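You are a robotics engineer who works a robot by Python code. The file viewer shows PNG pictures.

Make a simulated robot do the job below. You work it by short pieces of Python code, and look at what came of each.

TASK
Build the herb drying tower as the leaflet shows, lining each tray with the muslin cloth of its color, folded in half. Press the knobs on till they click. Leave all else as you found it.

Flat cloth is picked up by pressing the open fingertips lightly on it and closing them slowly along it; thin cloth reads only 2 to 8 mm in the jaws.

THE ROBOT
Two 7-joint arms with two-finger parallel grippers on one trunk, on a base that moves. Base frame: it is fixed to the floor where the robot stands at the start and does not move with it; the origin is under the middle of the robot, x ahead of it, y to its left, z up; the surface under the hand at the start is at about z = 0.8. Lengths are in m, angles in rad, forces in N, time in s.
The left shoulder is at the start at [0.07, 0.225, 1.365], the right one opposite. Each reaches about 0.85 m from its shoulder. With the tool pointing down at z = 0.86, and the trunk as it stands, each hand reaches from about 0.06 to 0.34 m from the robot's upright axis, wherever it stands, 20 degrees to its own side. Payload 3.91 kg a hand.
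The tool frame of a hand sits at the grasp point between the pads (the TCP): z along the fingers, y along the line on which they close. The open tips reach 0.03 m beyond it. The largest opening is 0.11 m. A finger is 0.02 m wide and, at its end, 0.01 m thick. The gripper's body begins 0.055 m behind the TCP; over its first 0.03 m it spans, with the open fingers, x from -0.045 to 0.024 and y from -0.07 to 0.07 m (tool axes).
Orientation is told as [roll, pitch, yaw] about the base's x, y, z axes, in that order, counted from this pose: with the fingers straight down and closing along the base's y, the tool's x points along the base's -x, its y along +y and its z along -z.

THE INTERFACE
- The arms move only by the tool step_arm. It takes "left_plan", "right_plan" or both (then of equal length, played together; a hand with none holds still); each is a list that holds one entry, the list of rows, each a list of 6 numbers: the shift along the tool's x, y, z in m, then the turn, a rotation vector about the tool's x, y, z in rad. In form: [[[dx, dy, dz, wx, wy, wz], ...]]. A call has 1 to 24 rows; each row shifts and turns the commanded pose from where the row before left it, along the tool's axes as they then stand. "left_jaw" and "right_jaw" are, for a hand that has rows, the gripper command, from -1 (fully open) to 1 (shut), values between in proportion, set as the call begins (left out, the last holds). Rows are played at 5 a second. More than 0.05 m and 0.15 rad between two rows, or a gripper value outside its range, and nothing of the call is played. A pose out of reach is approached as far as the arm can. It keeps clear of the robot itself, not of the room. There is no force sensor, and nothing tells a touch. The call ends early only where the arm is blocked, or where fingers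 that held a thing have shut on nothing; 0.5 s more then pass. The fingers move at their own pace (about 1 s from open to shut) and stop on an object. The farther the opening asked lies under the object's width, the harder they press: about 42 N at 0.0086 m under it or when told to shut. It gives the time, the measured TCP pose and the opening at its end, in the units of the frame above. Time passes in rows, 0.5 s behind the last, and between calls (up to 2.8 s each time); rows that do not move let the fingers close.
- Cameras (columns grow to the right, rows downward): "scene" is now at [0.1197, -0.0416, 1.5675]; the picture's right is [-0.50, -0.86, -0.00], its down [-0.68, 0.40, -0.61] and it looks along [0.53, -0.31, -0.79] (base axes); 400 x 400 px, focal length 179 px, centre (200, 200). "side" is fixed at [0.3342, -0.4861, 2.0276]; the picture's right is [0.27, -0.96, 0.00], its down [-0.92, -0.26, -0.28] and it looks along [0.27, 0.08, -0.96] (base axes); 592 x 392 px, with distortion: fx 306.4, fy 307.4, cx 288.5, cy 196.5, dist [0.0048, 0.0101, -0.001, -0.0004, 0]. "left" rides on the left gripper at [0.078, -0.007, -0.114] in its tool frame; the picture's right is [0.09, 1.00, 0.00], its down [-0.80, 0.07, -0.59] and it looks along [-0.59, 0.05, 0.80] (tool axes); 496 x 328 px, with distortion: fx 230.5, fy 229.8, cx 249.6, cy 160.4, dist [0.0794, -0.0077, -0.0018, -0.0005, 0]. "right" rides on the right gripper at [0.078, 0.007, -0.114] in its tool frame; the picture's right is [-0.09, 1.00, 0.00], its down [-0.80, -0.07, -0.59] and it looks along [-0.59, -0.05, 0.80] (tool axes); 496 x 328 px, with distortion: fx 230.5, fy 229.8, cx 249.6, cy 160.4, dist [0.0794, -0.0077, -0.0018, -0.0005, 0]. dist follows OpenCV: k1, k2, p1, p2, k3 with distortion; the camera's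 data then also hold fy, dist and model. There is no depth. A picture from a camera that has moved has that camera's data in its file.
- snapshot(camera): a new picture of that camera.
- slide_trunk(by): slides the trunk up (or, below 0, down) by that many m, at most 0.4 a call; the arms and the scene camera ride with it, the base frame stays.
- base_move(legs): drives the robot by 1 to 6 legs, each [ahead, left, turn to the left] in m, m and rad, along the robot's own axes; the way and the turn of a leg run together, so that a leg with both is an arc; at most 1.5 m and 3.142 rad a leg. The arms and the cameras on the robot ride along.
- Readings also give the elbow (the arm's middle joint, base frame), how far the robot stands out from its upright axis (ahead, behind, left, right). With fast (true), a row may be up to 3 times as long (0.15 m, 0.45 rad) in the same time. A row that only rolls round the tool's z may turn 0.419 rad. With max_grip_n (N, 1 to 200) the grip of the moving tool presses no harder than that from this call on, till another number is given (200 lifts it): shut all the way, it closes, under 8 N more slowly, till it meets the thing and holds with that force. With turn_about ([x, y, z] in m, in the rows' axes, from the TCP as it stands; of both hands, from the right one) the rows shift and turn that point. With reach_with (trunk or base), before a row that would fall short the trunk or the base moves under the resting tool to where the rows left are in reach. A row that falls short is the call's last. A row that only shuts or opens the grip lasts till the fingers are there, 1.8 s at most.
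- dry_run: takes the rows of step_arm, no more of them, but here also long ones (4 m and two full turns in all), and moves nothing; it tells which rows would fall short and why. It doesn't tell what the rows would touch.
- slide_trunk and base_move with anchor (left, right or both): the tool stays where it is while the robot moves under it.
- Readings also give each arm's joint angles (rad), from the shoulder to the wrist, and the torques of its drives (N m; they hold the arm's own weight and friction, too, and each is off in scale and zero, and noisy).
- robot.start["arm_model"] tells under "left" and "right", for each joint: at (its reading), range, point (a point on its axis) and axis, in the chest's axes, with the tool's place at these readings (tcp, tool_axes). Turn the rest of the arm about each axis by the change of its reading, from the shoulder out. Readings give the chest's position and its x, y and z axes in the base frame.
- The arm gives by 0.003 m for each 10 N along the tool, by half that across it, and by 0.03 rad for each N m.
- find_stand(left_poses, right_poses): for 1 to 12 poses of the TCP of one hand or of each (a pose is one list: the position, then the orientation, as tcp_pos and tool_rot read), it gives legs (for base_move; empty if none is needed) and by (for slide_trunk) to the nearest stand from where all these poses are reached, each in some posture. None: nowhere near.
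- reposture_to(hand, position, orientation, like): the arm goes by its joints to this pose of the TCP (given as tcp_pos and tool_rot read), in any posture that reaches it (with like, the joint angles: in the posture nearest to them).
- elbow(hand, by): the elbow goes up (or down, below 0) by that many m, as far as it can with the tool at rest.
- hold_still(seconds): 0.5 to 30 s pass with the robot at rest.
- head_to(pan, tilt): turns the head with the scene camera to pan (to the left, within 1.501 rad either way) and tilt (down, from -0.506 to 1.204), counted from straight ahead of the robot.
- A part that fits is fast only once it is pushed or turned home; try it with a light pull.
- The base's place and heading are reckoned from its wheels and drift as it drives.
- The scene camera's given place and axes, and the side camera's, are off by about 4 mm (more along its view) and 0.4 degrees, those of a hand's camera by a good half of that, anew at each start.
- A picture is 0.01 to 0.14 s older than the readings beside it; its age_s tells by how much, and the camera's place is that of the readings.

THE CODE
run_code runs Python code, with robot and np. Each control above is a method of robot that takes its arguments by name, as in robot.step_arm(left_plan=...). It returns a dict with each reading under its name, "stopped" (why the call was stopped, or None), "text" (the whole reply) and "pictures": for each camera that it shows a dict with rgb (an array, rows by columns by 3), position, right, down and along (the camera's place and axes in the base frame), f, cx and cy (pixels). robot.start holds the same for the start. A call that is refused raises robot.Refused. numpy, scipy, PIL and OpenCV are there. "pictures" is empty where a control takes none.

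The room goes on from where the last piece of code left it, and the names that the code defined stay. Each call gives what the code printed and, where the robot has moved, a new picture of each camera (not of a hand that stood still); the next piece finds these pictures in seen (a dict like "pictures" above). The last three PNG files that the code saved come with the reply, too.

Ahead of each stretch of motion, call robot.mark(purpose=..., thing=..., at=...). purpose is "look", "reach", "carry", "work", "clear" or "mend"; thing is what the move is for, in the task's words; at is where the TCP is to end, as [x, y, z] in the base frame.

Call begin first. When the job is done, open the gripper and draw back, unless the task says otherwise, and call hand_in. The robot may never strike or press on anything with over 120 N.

Request:
begin()

```text
The code runs in /workdir/runs/start0.
time_s: 0.0
left_tcp_pos: [0.3736, -0.0421, 1.0142]
left_tool_rot: [0.0, 0.0, 0.0]
left_opening: 0.11
left_joint angles: [0.113, -0.103, -0.714, 1.854, -0.007, -2.005, 0.726]
left_joint torques: [8.09, -7.93, 0.37, 7.44, 0.1, -0.05, 0.09]
left_elbow: [0.119, 0.181, 1.071]
right_tcp_pos: [0.347, -0.3992, 1.0335]
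right_tool_rot: [0.002, 0.0, 0.0]
right_opening: 0.11
right_joint angles: [-0.518, 1.644, 0.244, 2.066, -1.295, -0.073, 2.084]
right_joint torques: [7.01, 10.44, 7.53, 0.32, -0.01, -0.03, -0.04]
right_elbow: [0.1, -0.5241, 1.379]
trunk travel left (down, up): [-0.86, 0.08]
robot x, y, heading: [-0.0014, 0.0001, 0.004]
stands out: [0.43, 0.26, 0.28, 0.6]
chest position: [0.0036, -0.003, 1.3646]
chest axes: [[1.0, 0.0, -0.0027], [0.0, 1.0, 0.0022], [0.0027, -0.0022, 1.0]]
head pan, tilt: [-0.527, 0.909]
at 0 s; pictures: scene, right, left, side
```

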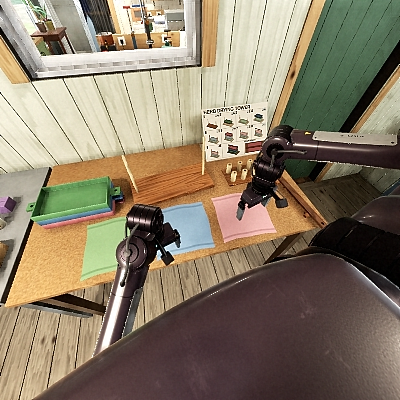

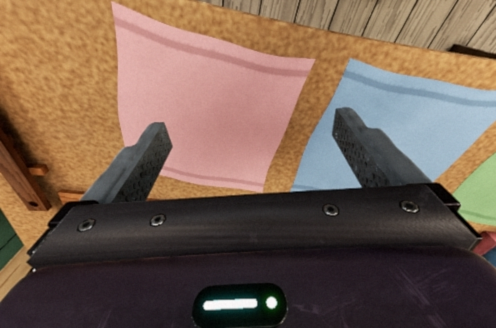

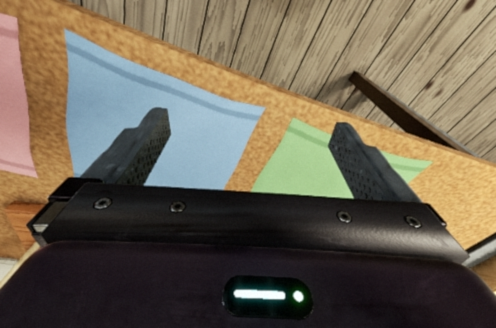

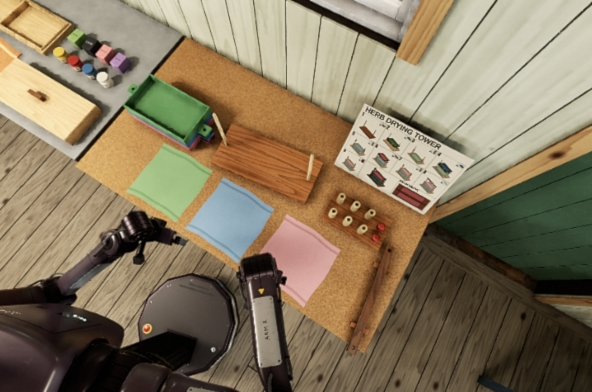

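```python
from PIL import Image
import cv2, os
print(robot.start.keys())
P=robot.start['pictures']
for k,v in P.items():
    print(k,{a:(b if a!='rgb' else b.shape) for a,b in v.items()})
def crop(img,box,s,name):
    im=Image.fromarray(img).crop(box); im=im.resize((int(im.width*s),int(im.height*s)),Image.BICUBIC); im.save(name)
crop(P['side']['rgb'],(320,90,490,230),7,'a.png')
crop(P['scene']['rgb'],(190,95,290,195),10,'b.png')
crop(P['side']['rgb'],(90,50,440,370),3.5,'c.png')
print(robot.start['arm_model'])
print(robot.start['text'])
```

```text
dict_keys(['stopped', 'text', 'time_s', 'left_tcp_pos', 'left_tool_rot', 'left_opening', 'left_joint angles', 'left_joint torques', 'left_elbow', 'right_tcp_pos', 'right_tool_rot', 'right_opening', 'right_joint angles', 'right_joint torques', 'right_elbow', 'trunk travel left (down, up)', 'robot x, y, heading', 'stands out', 'chest position', 'chest axes', 'head pan, tilt', 'pictures', 'arm_model'])
scene {'position': array([ 0.1197, -0.0416,  1.5675]), 'right': array([-5.028e-01, -8.644e-01, -6.000e-04]), 'down': array([-0.6836,  0.398 , -0.6118]), 'along': array([ 0.5291, -0.3072, -0.791 ]), 'f': 179.2, 'cx': 200.0, 'cy': 200.0, 'age_s': 0.044, 'rgb': (400, 400, 3)}
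right {'position': array([ 0.269 , -0.3932,  1.1474]), 'right': array([0.0883, 0.9961, 0.0018]), 'down': array([ 0.8011, -0.072 ,  0.5942]), 'along': array([ 0.592 , -0.051 , -0.8043]), 'f': 230.5, 'cx': 249.6, 'cy': 160.4, 'fy': 229.8, 'dist': array([ 0.0794, -0.0077, -0.0018, -0.0005,  0.    ]), 'model': 'radial', 'age_s': 0.033, 'rgb': (328, 496, 3)}
left {'position': array([ 0.2968, -0.0487,  1.1284]), 'right': array([-8.820e-02,  9.961e-01,  5.000e-04]), 'down': array([0.8012, 0.0707, 0.5942]), 'along': array([ 0.5918,  0.0528, -0.8043]), 'f': 230.5, 'cx': 249.6, 'cy': 160.4, 'fy': 229.8, 'dist': array([ 0.0794, -0.0077, -0.0018, -0.0005,  0.    ]), 'model': 'radial', 'age_s': 0.029, 'rgb': (328, 496, 3)}
side {'position': array([ 0.3342, -0.4861,  2.0276]), 'right': array([ 0.2747, -0.9615,  0.    ]), 'down': array([-0.9221, -0.2634, -0.2834]), 'along': array([ 0.2725,  0.0779, -0.959 ]), 'f': 306.4, 'cx': 288.5, 'cy': 196.5, 'fy': 307.4, 'dist': array([ 0.0048,  0.0101, -0.001 , -0.0004,  0.    ]), 'model': 'radial', 'age_s': 0.021, 'rgb': (392, 592, 3)}
{'left': {'at': [0.11397, -0.10315, -0.71314, 1.85371, -0.00785, -2.00486, 0.72693], 'range': [[-1.15192, 2.96706], [-0.40143, 2.56563], [-2.56563, 2.56563], [0.03491, 2.51327], [-1.46608, 1.46608], [-2.00713, 2.00713], [-3.00197, 3.00197]], 'point': [[0.0664, 0.158, 0.0], [0.0664, 0.228, -0.0001], [0.0768, 0.2186, -0.089], [0.116, 0.1835, -0.2933], [0.3166, 0.0082, -0.19], [0.3673, -0.0369, -0.1581], [0.3675, -0.0371, -0.2131]], 'axis': [[0.0, -1.0, 0.0022], [0.9932, 0.0003, 0.1164], [-0.1158, 0.1052, 0.9877], [-0.6588, -0.7523, 0.0029], [-0.3186, 0.2826, 0.9048], [-0.6641, -0.7476, -0.0004], [-0.0047, 0.0036, 1.0]], 'slides': [False, False, False, False, False, False, False], 'tcp': [0.3682, -0.0376, -0.3481], 'tool_axes':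 [[-1.0, -0.0005, -0.0047], [-0.0005, 1.0, -0.0036], [0.0047, -0.0036, -1.0]]}, 'right': {'at': [-0.51889, 1.64462, 0.24452, 2.06577, -1.29521, -0.07383, 2.0834], 'range': [[-1.15192, 2.96706], [-0.40143, 2.56563], [-2.56563, 2.56563], [0.03491, 2.51327], [-1.46608, 1.46608], [-2.00713, 2.00713], [-3.00197, 3.00197]], 'point': [[0.0664, -0.152, 0.0007], [0.0664, -0.222, 0.0009], [0.0697, -0.3117, 0.0068], [0.0966, -0.5208, 0.0154], [0.3429, -0.3988, -0.0625], [0.3406, -0.3942, -0.1373], [0.3408, -0.3943, -0.1923]], 'axis': [[0.0, -1.0, 0.0022], [-0.8697, 0.0011, 0.4936], [0.0364, -0.9971, 0.0664], [0.2672, 0.0737, 0.9608], [0.4895, -0.8693, -0.0694], [0.8715, 0.4904, 0.0032], [0.0049, -0.0022, -1.0]], 'slides': [False, False, False, False, False, False, False], 'tcp': [0.3415, -0.3946, -0.3273], 'tool_axes': [[-1.0, 0.0, -0.0049], [0.0, 1.0, -0.0022], [0.0049, -0.0022, -1.0]]}}
time_s: 0.0
left_tcp_pos: [0.3736, -0.0421, 1.0142]
left_tool_rot: [0.0, 0.0, 0.0]
left_opening: 0.11
left_joint angles: [0.113, -0.103, -0.714, 1.854, -0.007, -2.005, 0.726]
left_joint torques: [8.09, -7.93, 0.37, 7.44, 0.1, -0.05, 0.09]
left_elbow: [0.119, 0.181, 1.071]
right_tcp_pos: [0.347, -0.3992, 1.0335]
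right_tool_rot: [0.002, 0.0, 0.0]
right_opening: 0.11
right_joint angles: [-0.518, 1.644, 0.244, 2.066, -1.295, -0.073, 2.084]
right_joint torques: [7.01, 10.44, 7.53, 0.32, -0.01, -0.03, -0.04]
right_elbow: [0.1, -0.5241, 1.379]
trunk travel left (down, up): [-0.86, 0.08]
robot x, y, heading: [-0.0014, 0.0001, 0.004]
stands out: [0.43, 0.26, 0.28, 0.6]
chest position: [0.0036, -0.003, 1.3646]
chest axes: [[1.0, 0.0, -0.0027], [0.0, 1.0, 0.0022], [0.0027, -0.0022, 1.0]]
head pan, tilt: [-0.527, 0.909]
at 0 s; pictures: a.png, b.png, c.png
```

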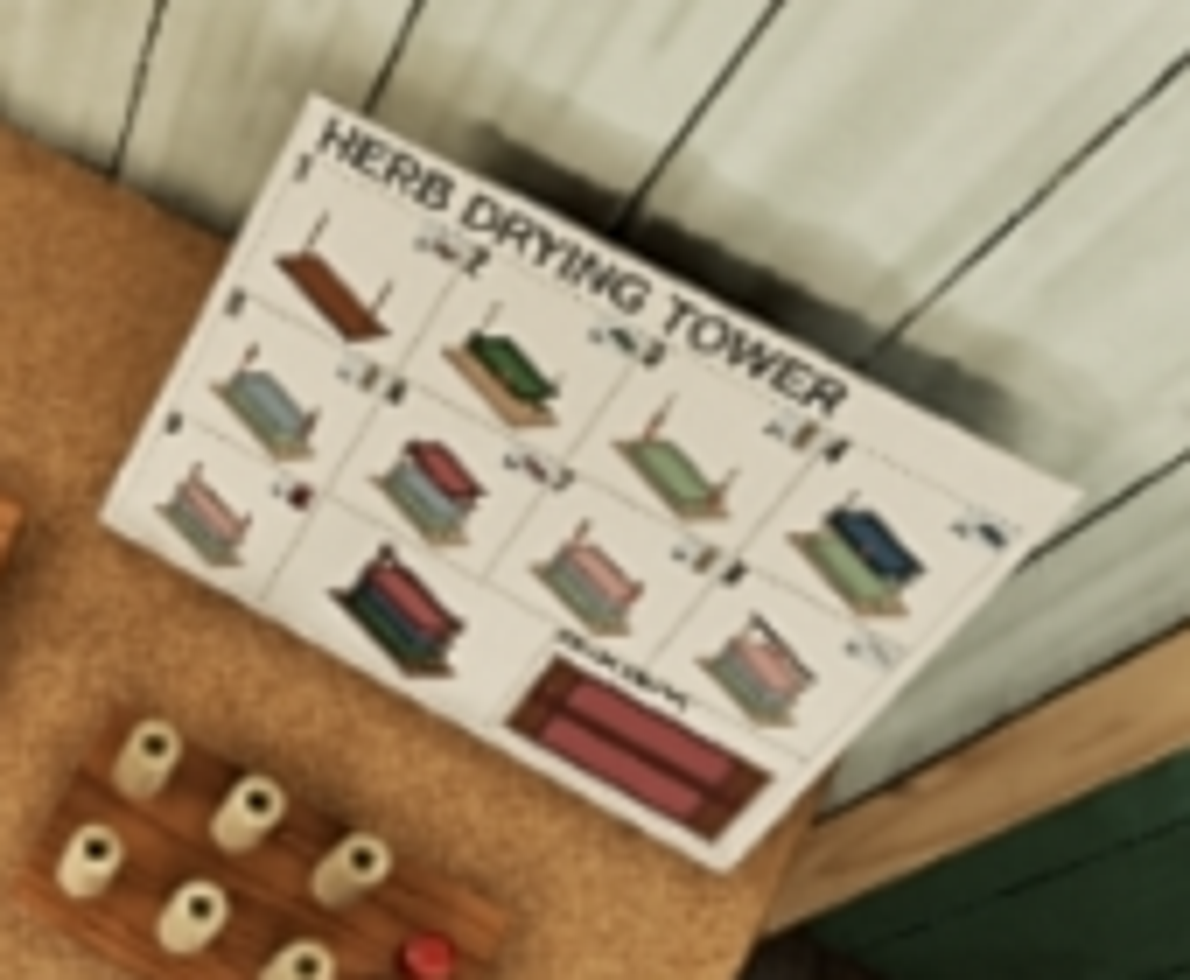

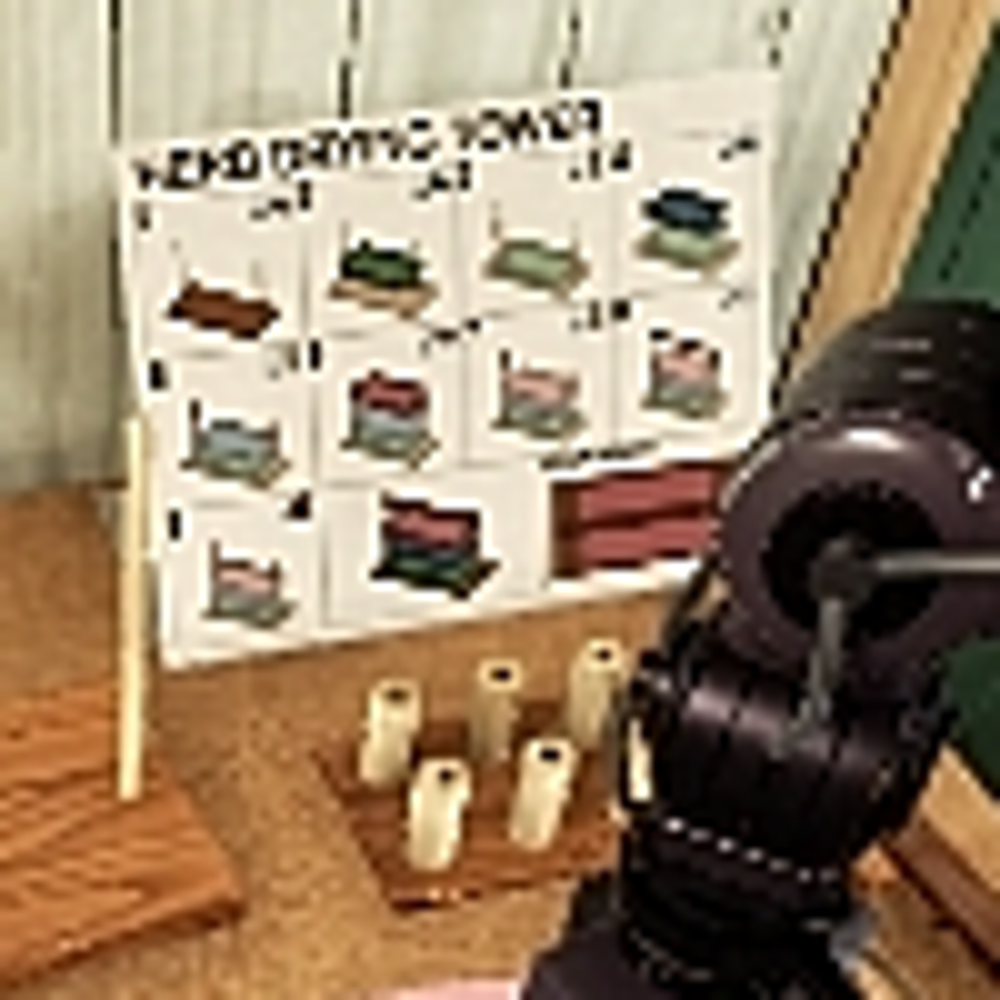

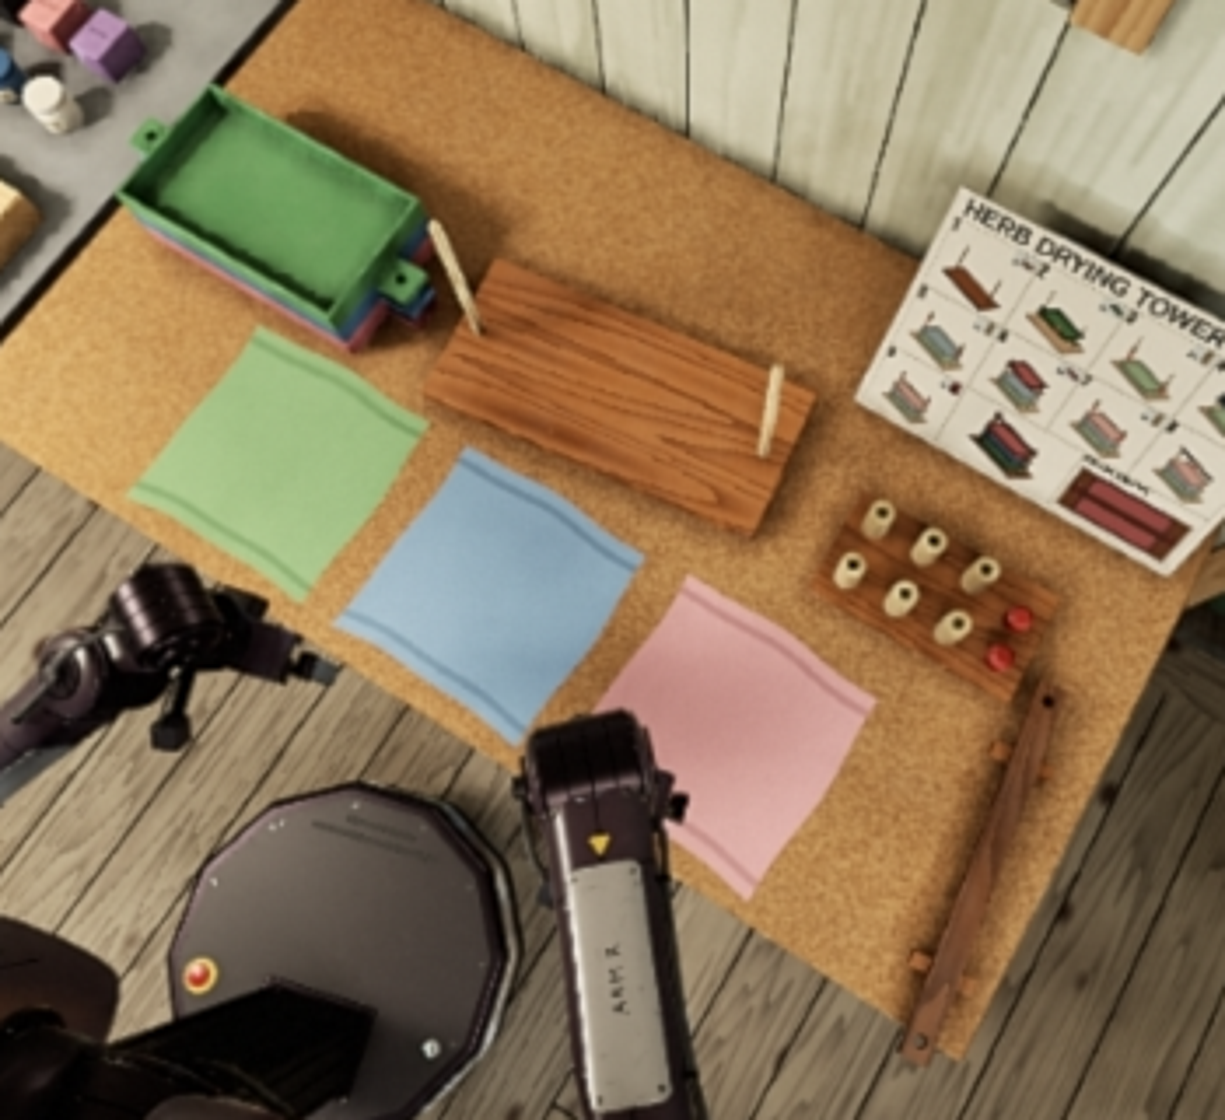

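```python
from scipy.spatial.transform import Rotation as Rot
np.set_printoptions(precision=4,suppress=True,linewidth=150)
def Kd(c):
    K=np.array([[c['f'],0,c['cx']],[0,c.get('fy',c['f']),c['cy']],[0,0,1.]])
    return K,np.array(c.get('dist',np.zeros(5)),float)
def Rc(c):
    M=np.stack([c['right'],c['down'],c['along']],1)
    u,s,vt=np.linalg.svd(M); return u@vt
def ray(c,uv):
    K,d=Kd(c); p=cv2.undistortPoints(np.array(uv,float).reshape(-1,1,2),K,d).reshape(-1,2)
    r=np.c_[p,np.ones(len(p))]@Rc(c).T
    return r/np.linalg.norm(r,axis=1,keepdims=True)
def onz(c,uv,z):
    r=ray(c,uv); t=(z-c['position'][2])/r[:,2]
    o=c['position']+r*t[:,None]
    return o if len(o)>1 else o[0]
def proj(c,X):
    K,d=Kd(c); Xc=(np.array(X,float).reshape(-1,3)-c['position'])@Rc(c)
    p,_=cv2.projectPoints(Xc,np.zeros(3),np.zeros(3),K,d); p=p.reshape(-1,2)
    return p if len(p)>1 else p[0]
def tri(obs):
    A=np.zeros((3,3));b=np.zeros(3)
    for c,uv in obs:
        r=ray(c,uv)[0];M=np.eye(3)-np.outer(r,r);A+=M;b+=M@c['position']
    X=np.linalg.solve(A,b)
    return X,[float(np.round(np.linalg.norm(proj(c,X)-uv),2)) for c,uv in obs]
def avgsnap(cam,n=6):
    ims=[]
    for i in range(n):
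        r=robot.snapshot(camera=cam); c=r['pictures'][cam]; ims.append(c['rgb'].astype(float))
    c=dict(c); c['rgb']=np.clip(np.mean(ims,0)+.5,0,255).astype(np.uint8); return c
from PIL import ImageDraw
def gcrop(c,box,s,name,step=10,pts=None):
    img=c['rgb'] if isinstance(c,dict) else c
    im=Image.fromarray(img).crop(box); im=im.resize((int(im.width*s),int(im.height*s)),Image.BICUBIC)
    d=ImageDraw.Draw(im)
    for u in range((box[0]//step+1)*step,box[2],step):
        x=(u-box[0]+.5)*s; d.line([x,0,x,8],fill=(255,255,0)); d.text((x+2,8),str(u),fill=(255,255,0))
    for v in range((box[1]//step+1)*step,box[3],step):
        y=(v-box[1]+.5)*s; d.line([0,y,8,y],fill=(255,255,0)); d.text((10,y-5),str(v),fill=(255,255,0))
    if pts is not None:
        for p in np.array(pts).reshape(-1,2):
            x=(p[0]-box[0]+.5)*s;y=(p[1]-box[1]+.5)*s
            d.line([x-5,y,x+5,y],fill=(0,255,255));d.line([x,y-5,x,y+5],fill=(0,255,255))
    im.save(name)
S0=avgsnap('side'); C0=avgsnap('scene')
gcrop(S0,(110,60,340,220),5,'a.png')
gcrop(C0,(20,140,230,290),6,'b.png')
gcrop(C0,(190,130,340,260),8,'c.png')
```

```text
at 0 s; pictures: a.png, b.png, c.png
```

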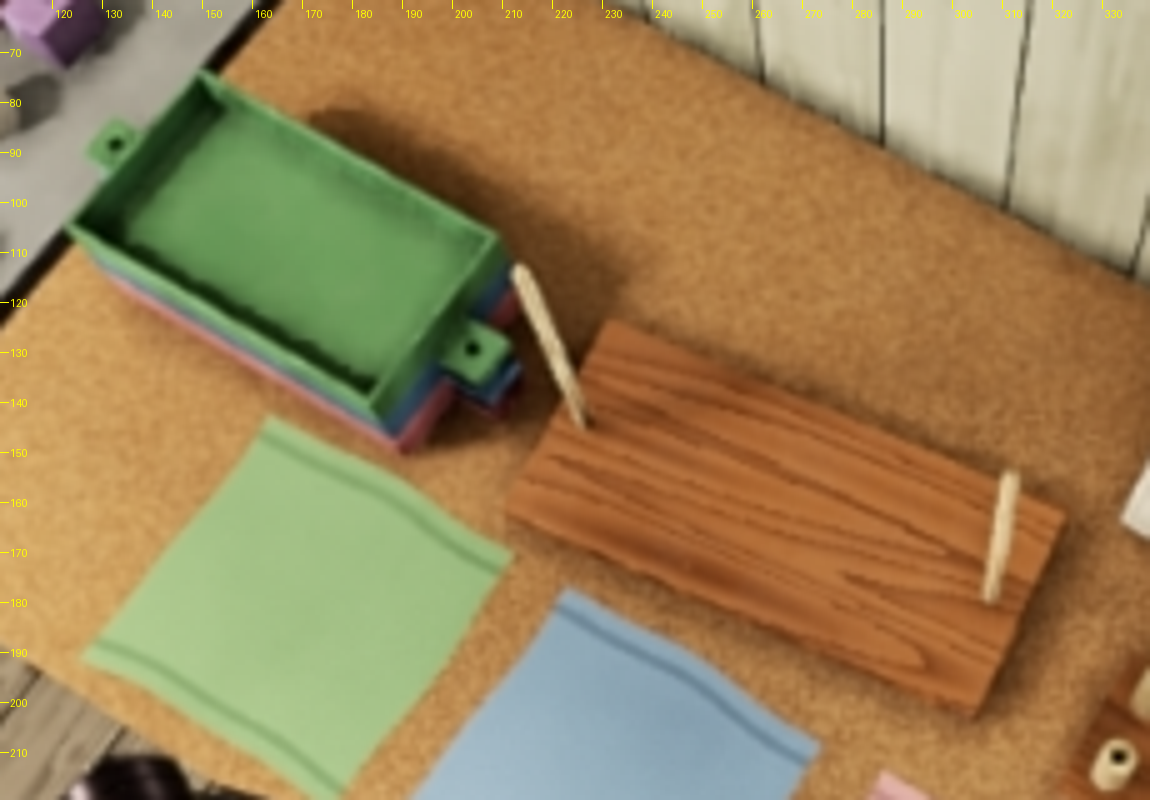

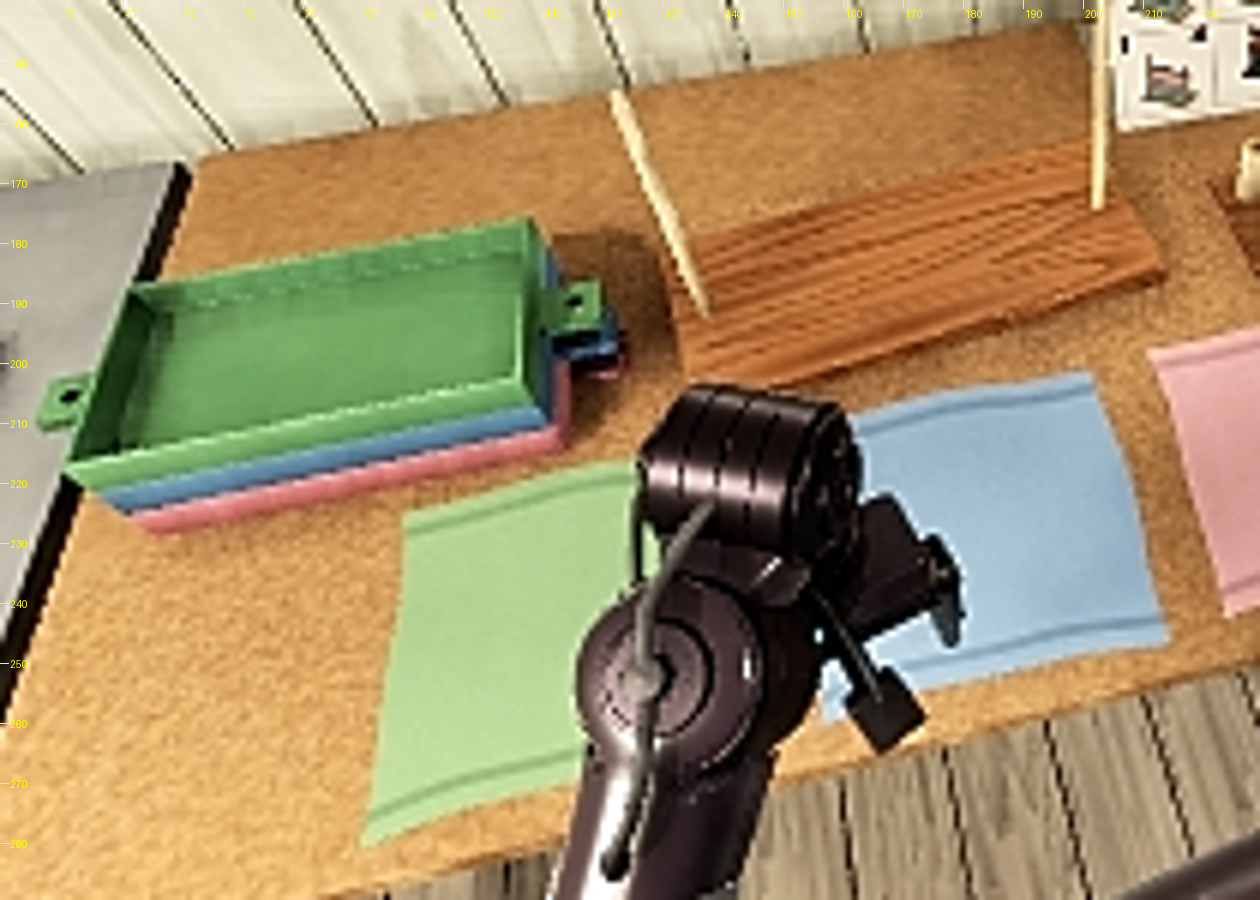

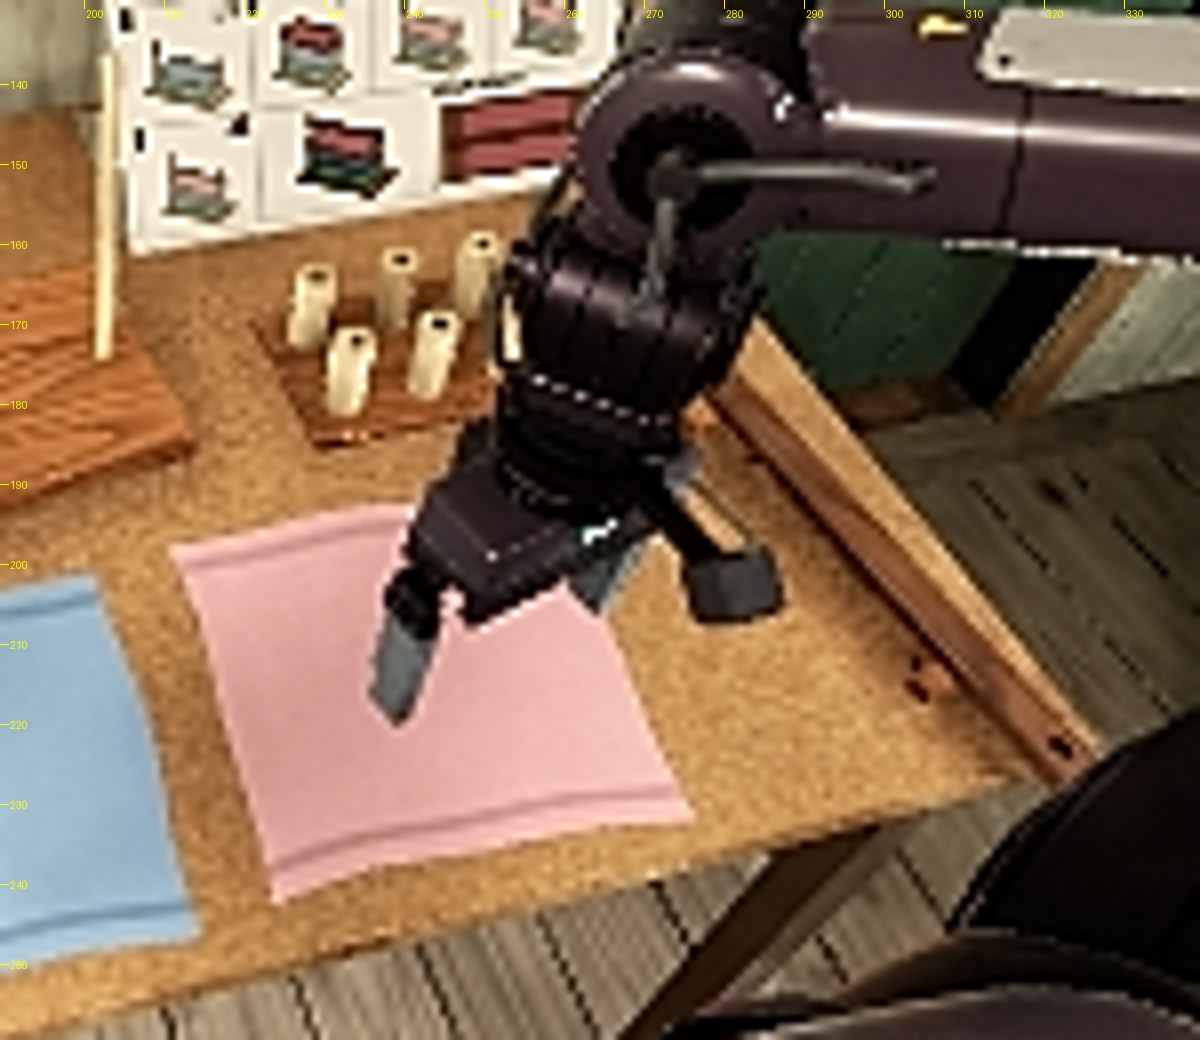

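```python
gcrop(S0,(310,170,420,370),6,'a.png')
gcrop(S0,(110,130,360,320),5,'b.png')
def px(box,s,x,y): return np.array([box[0]+x/s-.5,box[1]+y/s-.5])
A=lambda x,y:px((110,60),5,x,y); B=lambda x,y:px((20,140),6,x,y); Cc=lambda x,y:px((190,130),8,x,y)
pairs={'postL_top':(A(520,268),B(617,95)),'postL_bot':(A(583,425),B(706,312)),'postR_top':(A(1011,476),Cc(108,60)),'postR_bot':(A(990,598),Cc(103,355)),
'holeL':(A(116,145),B(70,397)),'holeR':(A(473,348),B(575,303)),
'tFL':(A(203,70),B(130,287)),'tFR':(A(499,235),B(533,217)),'tNR':(A(372,410),B(526,385)),'tNL':(A(67,228),B(65,467)),
'gFL':(A(268,417),B(404,514)),'gNL':(A(84,657),B(362,845)),'bFR':(A(822,746),B(1090,372)),'pFL':(A(884,771),B(1147,351)),'baseNR':(A(975,712),Cc(192,440)),'redNR':(A(403,453),B(566,443)),'sp0':(A(1118,756),Cc(357,341))}
for k,(a,b) in pairs.items():
    X,e=tri([(S0,a),(C0,b)]); print(k,X,e)
```

```text
postL_top [ 0.8284 -0.0679  1.0726] [0.72, 0.61]
postL_bot [ 0.8239 -0.0666  0.8364] [1.0, 0.82]
postR_top [ 0.7722 -0.4412  1.0708] [1.04, 0.74]
postR_bot [ 0.7726 -0.4412  0.8266] [0.96, 0.68]
holeL [0.9409 0.3905 0.8864] [1.19, 1.25]
holeR [0.8451 0.0274 0.8827] [0.79, 0.67]
tFL [1.0207 0.3347 0.9061] [1.24, 1.22]
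tFR [0.9386 0.032  0.9062] [0.64, 0.54]
tNR [0.7631 0.0797 0.8983] [0.82, 0.74]
tNL [0.844  0.3796 0.9089] [1.21, 1.33]
gFL [0.7656 0.2095 0.8094] [0.98, 0.94]
gNL [0.5222 0.2806 0.7962] [1.15, 1.27]
bFR [ 0.6181 -0.3411  0.8007] [0.67, 0.51]
pFL [ 0.6111 -0.3966  0.8035] [0.61, 0.46]
baseNR [ 0.6758 -0.4556  0.8184] [0.63, 0.46]
redNR [0.7634 0.0798 0.8167] [0.77, 0.68]
sp0 [ 0.6554 -0.5734  0.8749] [0.37, 0.26]
at 0 s; pictures: a.png, b.png
```

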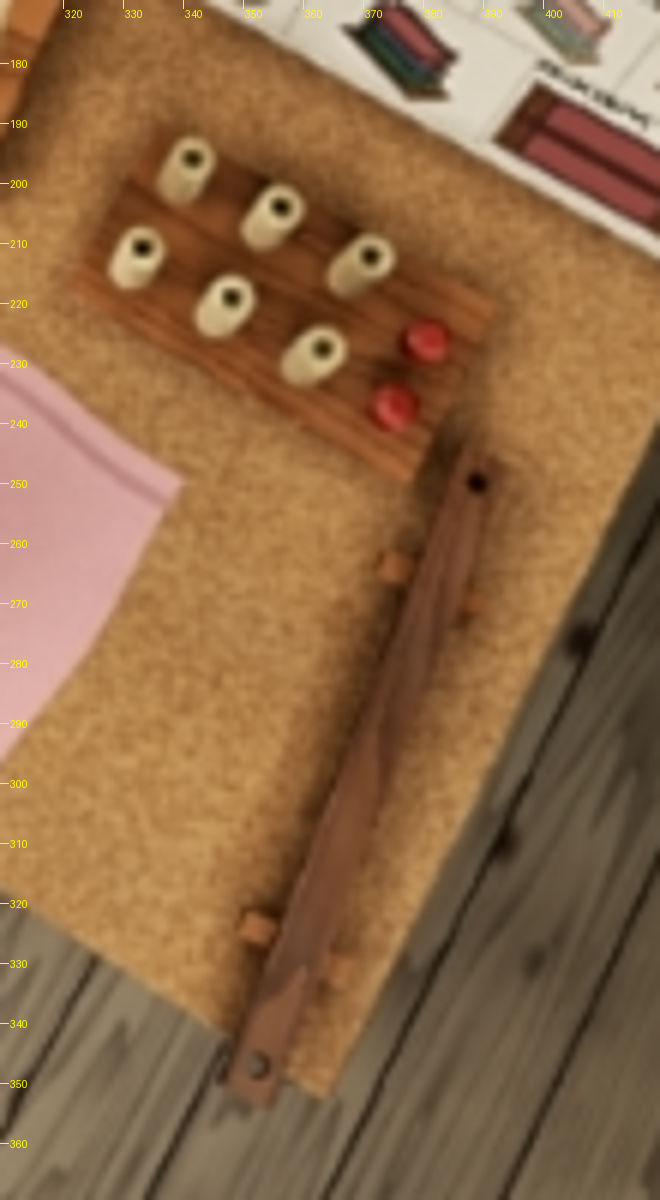

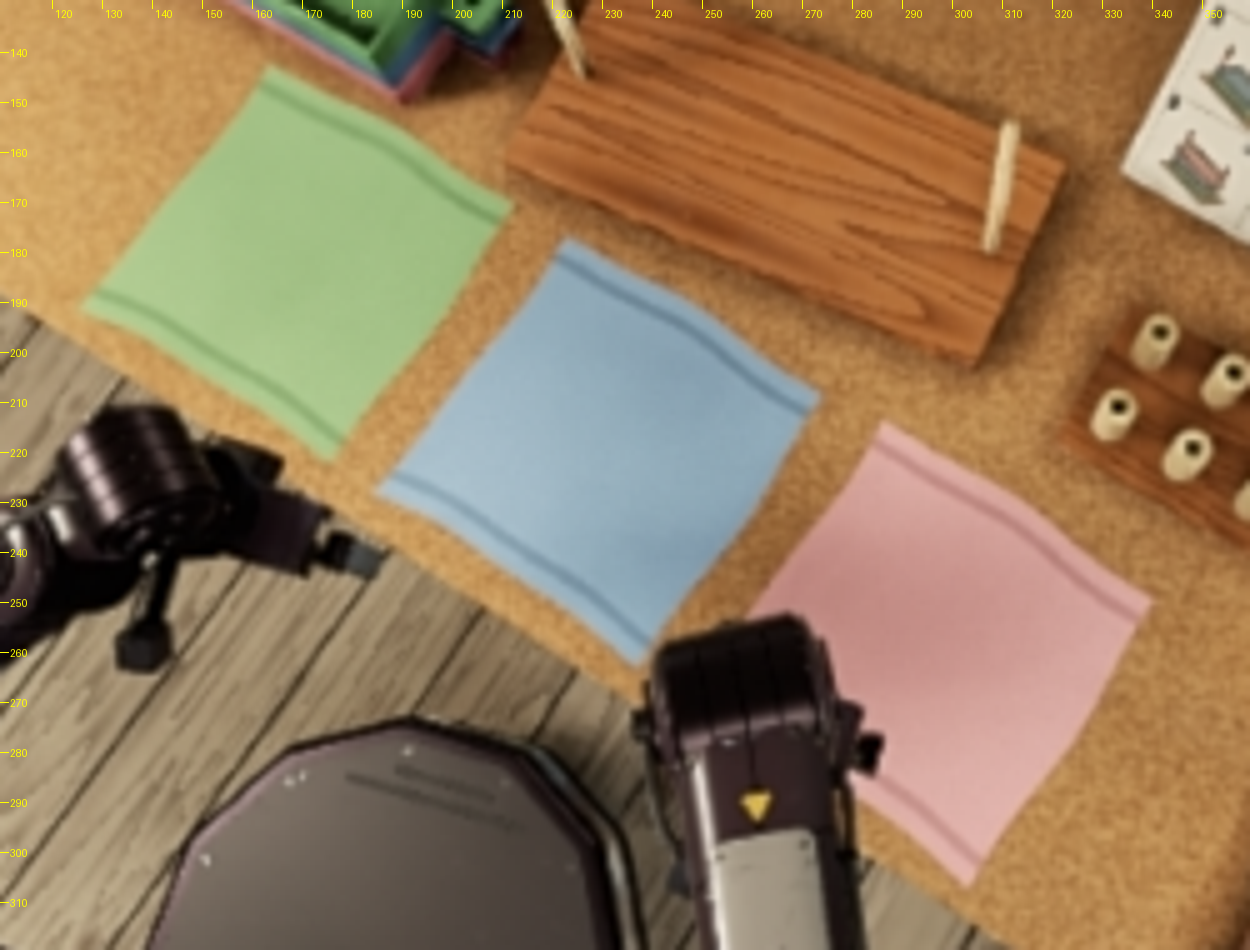

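```python
gcrop(S0,(0,190,330,392),4,'a.png',step=20)
def ortho(c,z,xr,yr,res):
    xs=np.arange(xr[1],xr[0],-res); ys=np.arange(yr[1],yr[0],-res)
    X,Y=np.meshgrid(xs,ys,indexing='ij')
    p=proj(c,np.c_[X.ravel(),Y.ravel(),np.full(X.size,z)]).reshape(*X.shape,2).astype(np.float32)
    return cv2.remap(c['rgb'],p[...,0],p[...,1],cv2.INTER_CUBIC)
def orthosave(c,z,xr,yr,res,name,g=0.1):
    im=Image.fromarray(ortho(c,z,xr,yr,res)); d=ImageDraw.Draw(im)
    for x in np.arange(np.ceil(xr[0]/g)*g,xr[1],g):
        v=(xr[1]-x)/res; d.line([0,v,12,v],fill=(255,255,0)); d.text((14,v-5),'%.2f'%x,fill=(255,255,0))
        for y in np.arange(np.ceil(yr[0]/g)*g,yr[1],g):
            u=(yr[1]-y)/res; d.point([(u,v),(u+1,v),(u-1,v),(u,v+1),(u,v-1)],fill=(0,255,255))
    for y in np.arange(np.ceil(yr[0]/g)*g,yr[1],g):
        u=(yr[1]-y)/res; d.line([u,0,u,12],fill=(255,255,0)); d.text((u+2,12),'%.2f'%y,fill=(255,255,0))
    im.save(name)
orthosave(S0,0.8,(0.0,1.3),(-1.0,0.8),0.0015,'b.png')
gcrop(C0,(0,200,400,400),3,'c.png',step=20)
AM=robot.start['arm_model']
def fk(h,q,full=False):
    m=AM[h]; R=np.eye(3); t=np.zeros(3); pts=[];axs=[]
    for i in range(7):
        a=np.array(m['axis'][i]);a=a/np.linalg.norm(a);p=np.array(m['point'][i])
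        pts.append(R@p+t);axs.append(R@a)
        Ri=Rot.from_rotvec(a*(q[i]-m['at'][i])).as_matrix()
        t=R@(p-Ri@p)+t; R=R@Ri
    P_=R@np.array(m['tcp'])+t; T=R@np.array(m['tool_axes']).T
    return (P_,T,np.array(pts),np.array(axs)) if full else (P_,T)
for h in ('left','right'):
    P_,T,pts,axs=fk(h,np.zeros(7),True); print(h,P_,T,pts,axs,sep='\n')
```

```text
left
[ 0.0687  0.2261 -0.8501]
[[-1.      0.      0.0027]
 [ 0.      1.     -0.0022]
 [-0.0027 -0.0022 -1.    ]]
[[ 0.0664  0.158   0.    ]
 [ 0.0664  0.228  -0.0001]
 [ 0.0666  0.2279 -0.0901]
 [ 0.0872  0.2274 -0.3001]
 [ 0.068   0.2267 -0.5851]
 [ 0.0681  0.2265 -0.6601]
 [ 0.0682  0.2264 -0.7151]]
[[ 0.     -1.      0.0022]
 [ 1.      0.      0.0027]
 [-0.0027  0.0023  1.    ]
 [ 0.     -1.      0.0023]
 [ 1.      0.0001  0.0026]
 [ 0.0001 -1.      0.0022]
 [-0.0027  0.0022  1.    ]]
right
[ 0.0688 -0.2238 -0.8491]
[[-1.     -0.0002  0.0027]
 [-0.0002  1.     -0.0022]
 [-0.0027 -0.0022 -1.    ]]
[[ 0.0664 -0.152   0.0007]
 [ 0.0664 -0.222   0.0009]
 [ 0.0667 -0.2222 -0.0891]
 [ 0.0872 -0.2227 -0.2991]
 [ 0.0681 -0.2232 -0.5841]
 [ 0.0682 -0.2234 -0.6591]
 [ 0.0684 -0.2235 -0.7141]]
[[ 0.     -1.      0.0022]
 [-1.      0.     -0.0027]
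 [ 0.0026 -0.0023 -1.    ]
 [ 0.0001 -1.      0.0022]
 [-1.     -0.0002 -0.0027]
 [ 0.0001 -1.      0.0022]
 [ 0.0027 -0.0022 -1.    ]]
at 0 s; pictures: a.png, b.png, c.png
```

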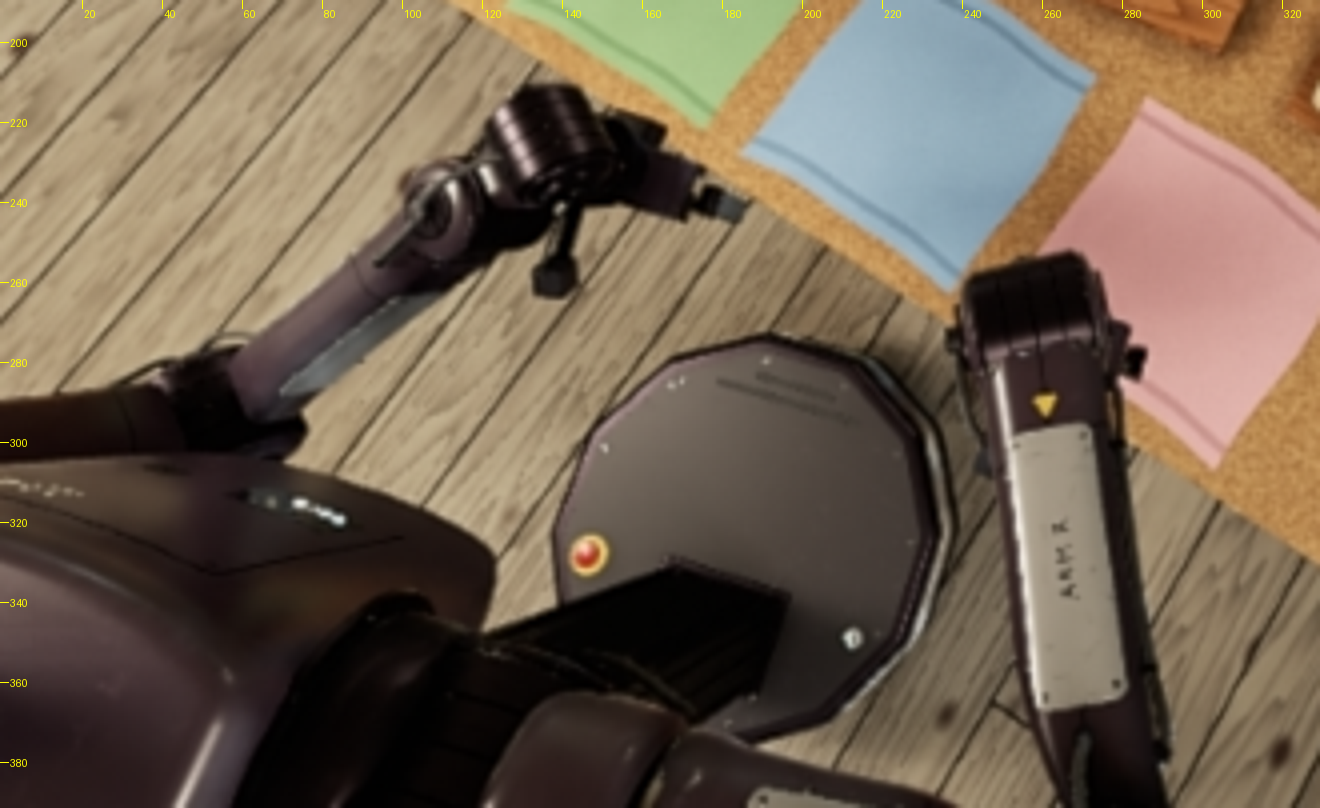

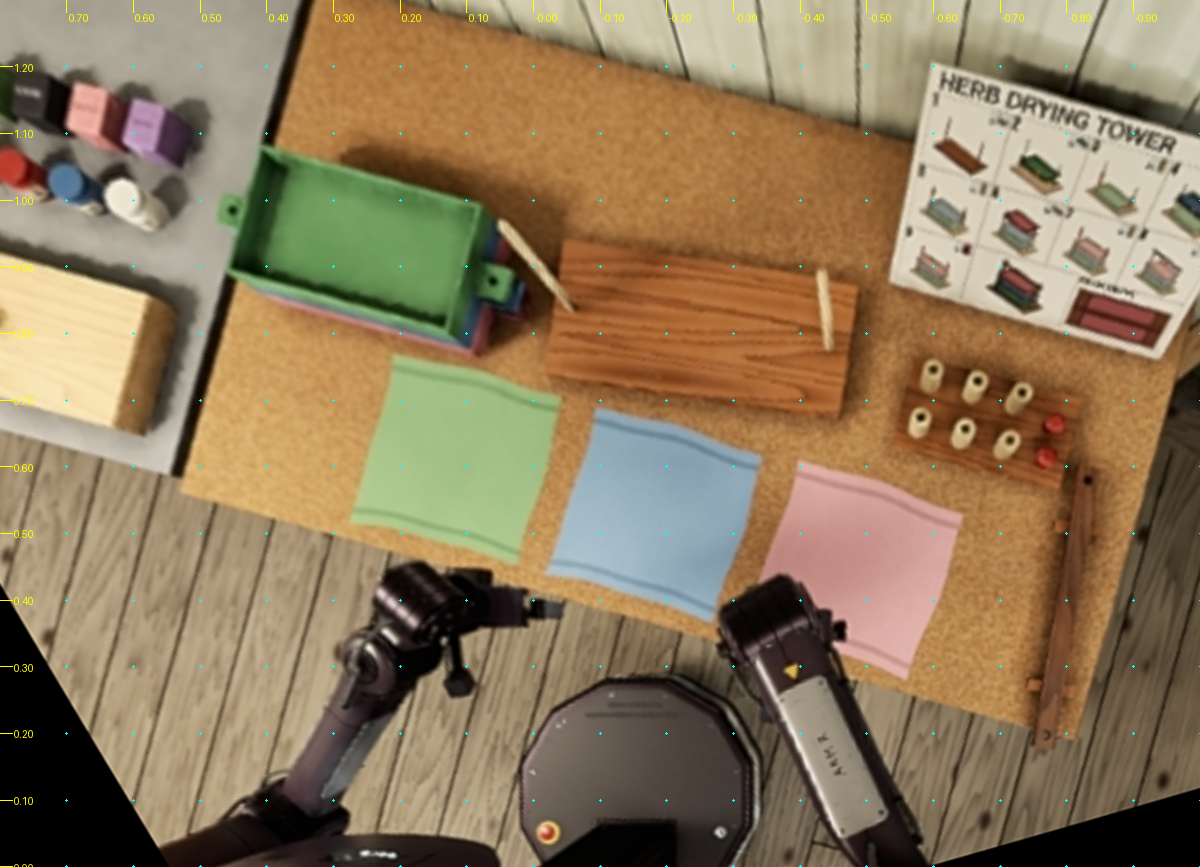

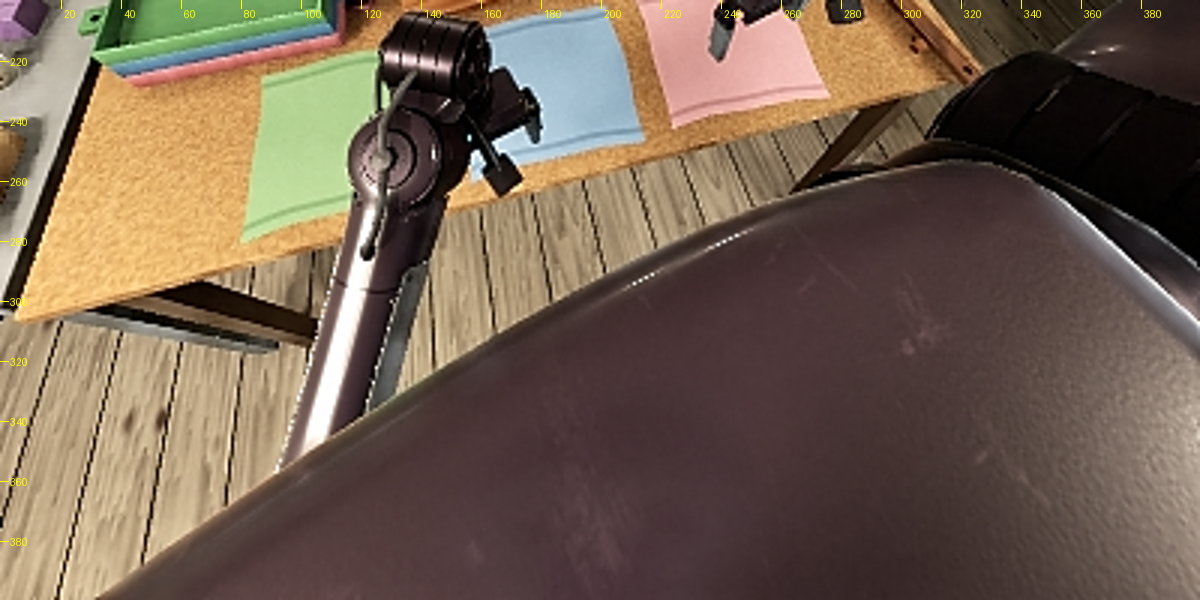

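```python
TH=-0.275
Nv=np.array([np.cos(TH),np.sin(TH),0]);Sv=np.array([-np.sin(TH),np.cos(TH),0]);Zv=np.array([0,0,1.])
def W(n,s,z): return n*Nv+s*Sv+z*Zv
def ns(X): X=np.array(X); return np.stack([X@Nv,X@Sv,X@Zv],-1)
L0=avgsnap('left');R0=avgsnap('right')
print('leg foot L',ns(onz(L0,(355,76),0)),'R',ns(onz(C0,(265,263),0)), ns(onz(R0,(452,48),0)))
for z in (1.3,1.2,1.1,1.0,0.9): print(z,onz(S0,(123,330),z),onz(S0,(100,312),z),onz(S0,(55,303),z))
for z in (0.15,0.2,0.25,0.3): print(z,onz(S0,(166,329),z),onz(S0,(196,339),z),onz(S0,(190,274),z))
D=lambda x,y:px((110,130),5,x,y)
cl={'green':[D(268,66),D(514,206),D(332,461),D(83,306)],'blue':[D(568,237),D(822,396),D(637,666),D(375,491)],'pink':[D(884,420),D(1153,600),D(970,888)]}
for k,v in cl.items(): print(k,ns(onz(S0,v,0.802)))
# hand-camera views of the near corners
print('blue near L/R from left cam',ns(onz(L0,[(266,106),(64,28)],0.802)),'green',ns(onz(L0,[(432,161),(294,117)],0.802)))
print('pink from right cam',ns(onz(R0,[(315,59),(111,0),(263,193)],0.802)),'blue NR',ns(onz(R0,[(351,58)],0.802)))
gcrop(L0,(0,0,496,200),2.5,'a.png',step=20);gcrop(R0,(0,0,496,220),2.5,'b.png',step=20)
for k,(a,b) in pairs.items():
    X,e=tri([(S0,a),(C0,b)]); print(k,ns(X))
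```

```text
leg foot L [0.441  0.6179 0.    ] R [ 0.4894 -0.6833  0.    ] [0.4392 0.6065 0.    ]
1.3 [ 0.1496 -0.1626  1.3   ] [ 0.1697 -0.0983  1.3   ] [0.1602 0.0055 1.3   ]
1.2 [ 0.1242 -0.1182  1.2   ] [ 0.147 -0.045  1.2  ] [0.1363 0.073  1.2   ]
1.1 [ 0.0988 -0.0737  1.1   ] [0.1244 0.0083 1.1   ] [0.1124 0.1406 1.1   ]
1.0 [ 0.0735 -0.0293  1.    ] [0.1018 0.0616 1.    ] [0.0885 0.2081 1.    ]
0.9 [0.0481 0.0152 0.9   ] [0.0792 0.1149 0.9   ] [0.0646 0.2757 0.9   ]
0.15 [-0.0721  0.1182  0.15  ] [-0.0744 -0.0632  0.15  ] [0.2465 0.0975 0.15  ]
0.2 [-0.0613  0.1021  0.2   ] [-0.0635 -0.0745  0.2   ] [0.2488 0.0819 0.2   ]
0.25 [-0.0504  0.086   0.25  ] [-0.0526 -0.0857  0.25  ] [0.2511 0.0664 0.25  ]
0.3 [-0.0396  0.0699  0.3   ] [-0.0418 -0.097   0.3   ] [0.2535 0.0508 0.3   ]
green [[0.6812 0.4103 0.802 ]
 [0.6881 0.1505 0.802 ]
 [0.4303 0.1469 0.802 ]
 [0.426  0.4042 0.802 ]]
blue [[ 0.6894  0.0951  0.802 ]
 [ 0.6857 -0.163   0.802 ]
 [ 0.4259 -0.1564  0.802 ]
 [ 0.4289  0.1022  0.802 ]]
pink [[ 0.6953 -0.2172  0.802 ]
 [ 0.6833 -0.476   0.802 ]
 [ 0.4227 -0.4627  0.802 ]]
blue near L/R from left cam [[ 0.421   0.1065  0.802 ]
 [ 0.4202 -0.1544  0.802 ]] green [[0.4161 0.4092 0.802 ]
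 [0.4223 0.1538 0.802 ]]
pink from right cam [[ 0.4279 -0.2009  0.802 ]
 [ 0.4144 -0.4624  0.802 ]
 [ 0.6942 -0.2144  0.802 ]] blue NR [ 0.4186 -0.153   0.802 ]
postL_top [0.8157 0.1596 1.0726]
postL_bot [0.8111 0.1596 0.8364]
postR_top [ 0.863  -0.2149  1.0708]
postR_bot [ 0.8634 -0.2149  0.8266]
holeL [0.7995 0.6314 0.8864]
holeR [0.8059 0.2559 0.8827]
tFL [0.8914 0.5993 0.9061]
tFR [0.8947 0.2857 0.9062]
tNR [0.7128 0.2839 0.8983]
tNL [0.7092 0.5945 0.9089]
gFL [0.68   0.4095 0.8094]
gNL [0.4264 0.4119 0.7962]
bFR [ 0.6875 -0.1605  0.8007]
pFL [ 0.6959 -0.2157  0.8035]
baseNR [ 0.7741 -0.255   0.8184]
redNR [0.713  0.284  0.8167]
sp0 [ 0.7865 -0.3739  0.8749]
at 0 s; pictures: a.png, b.png
```

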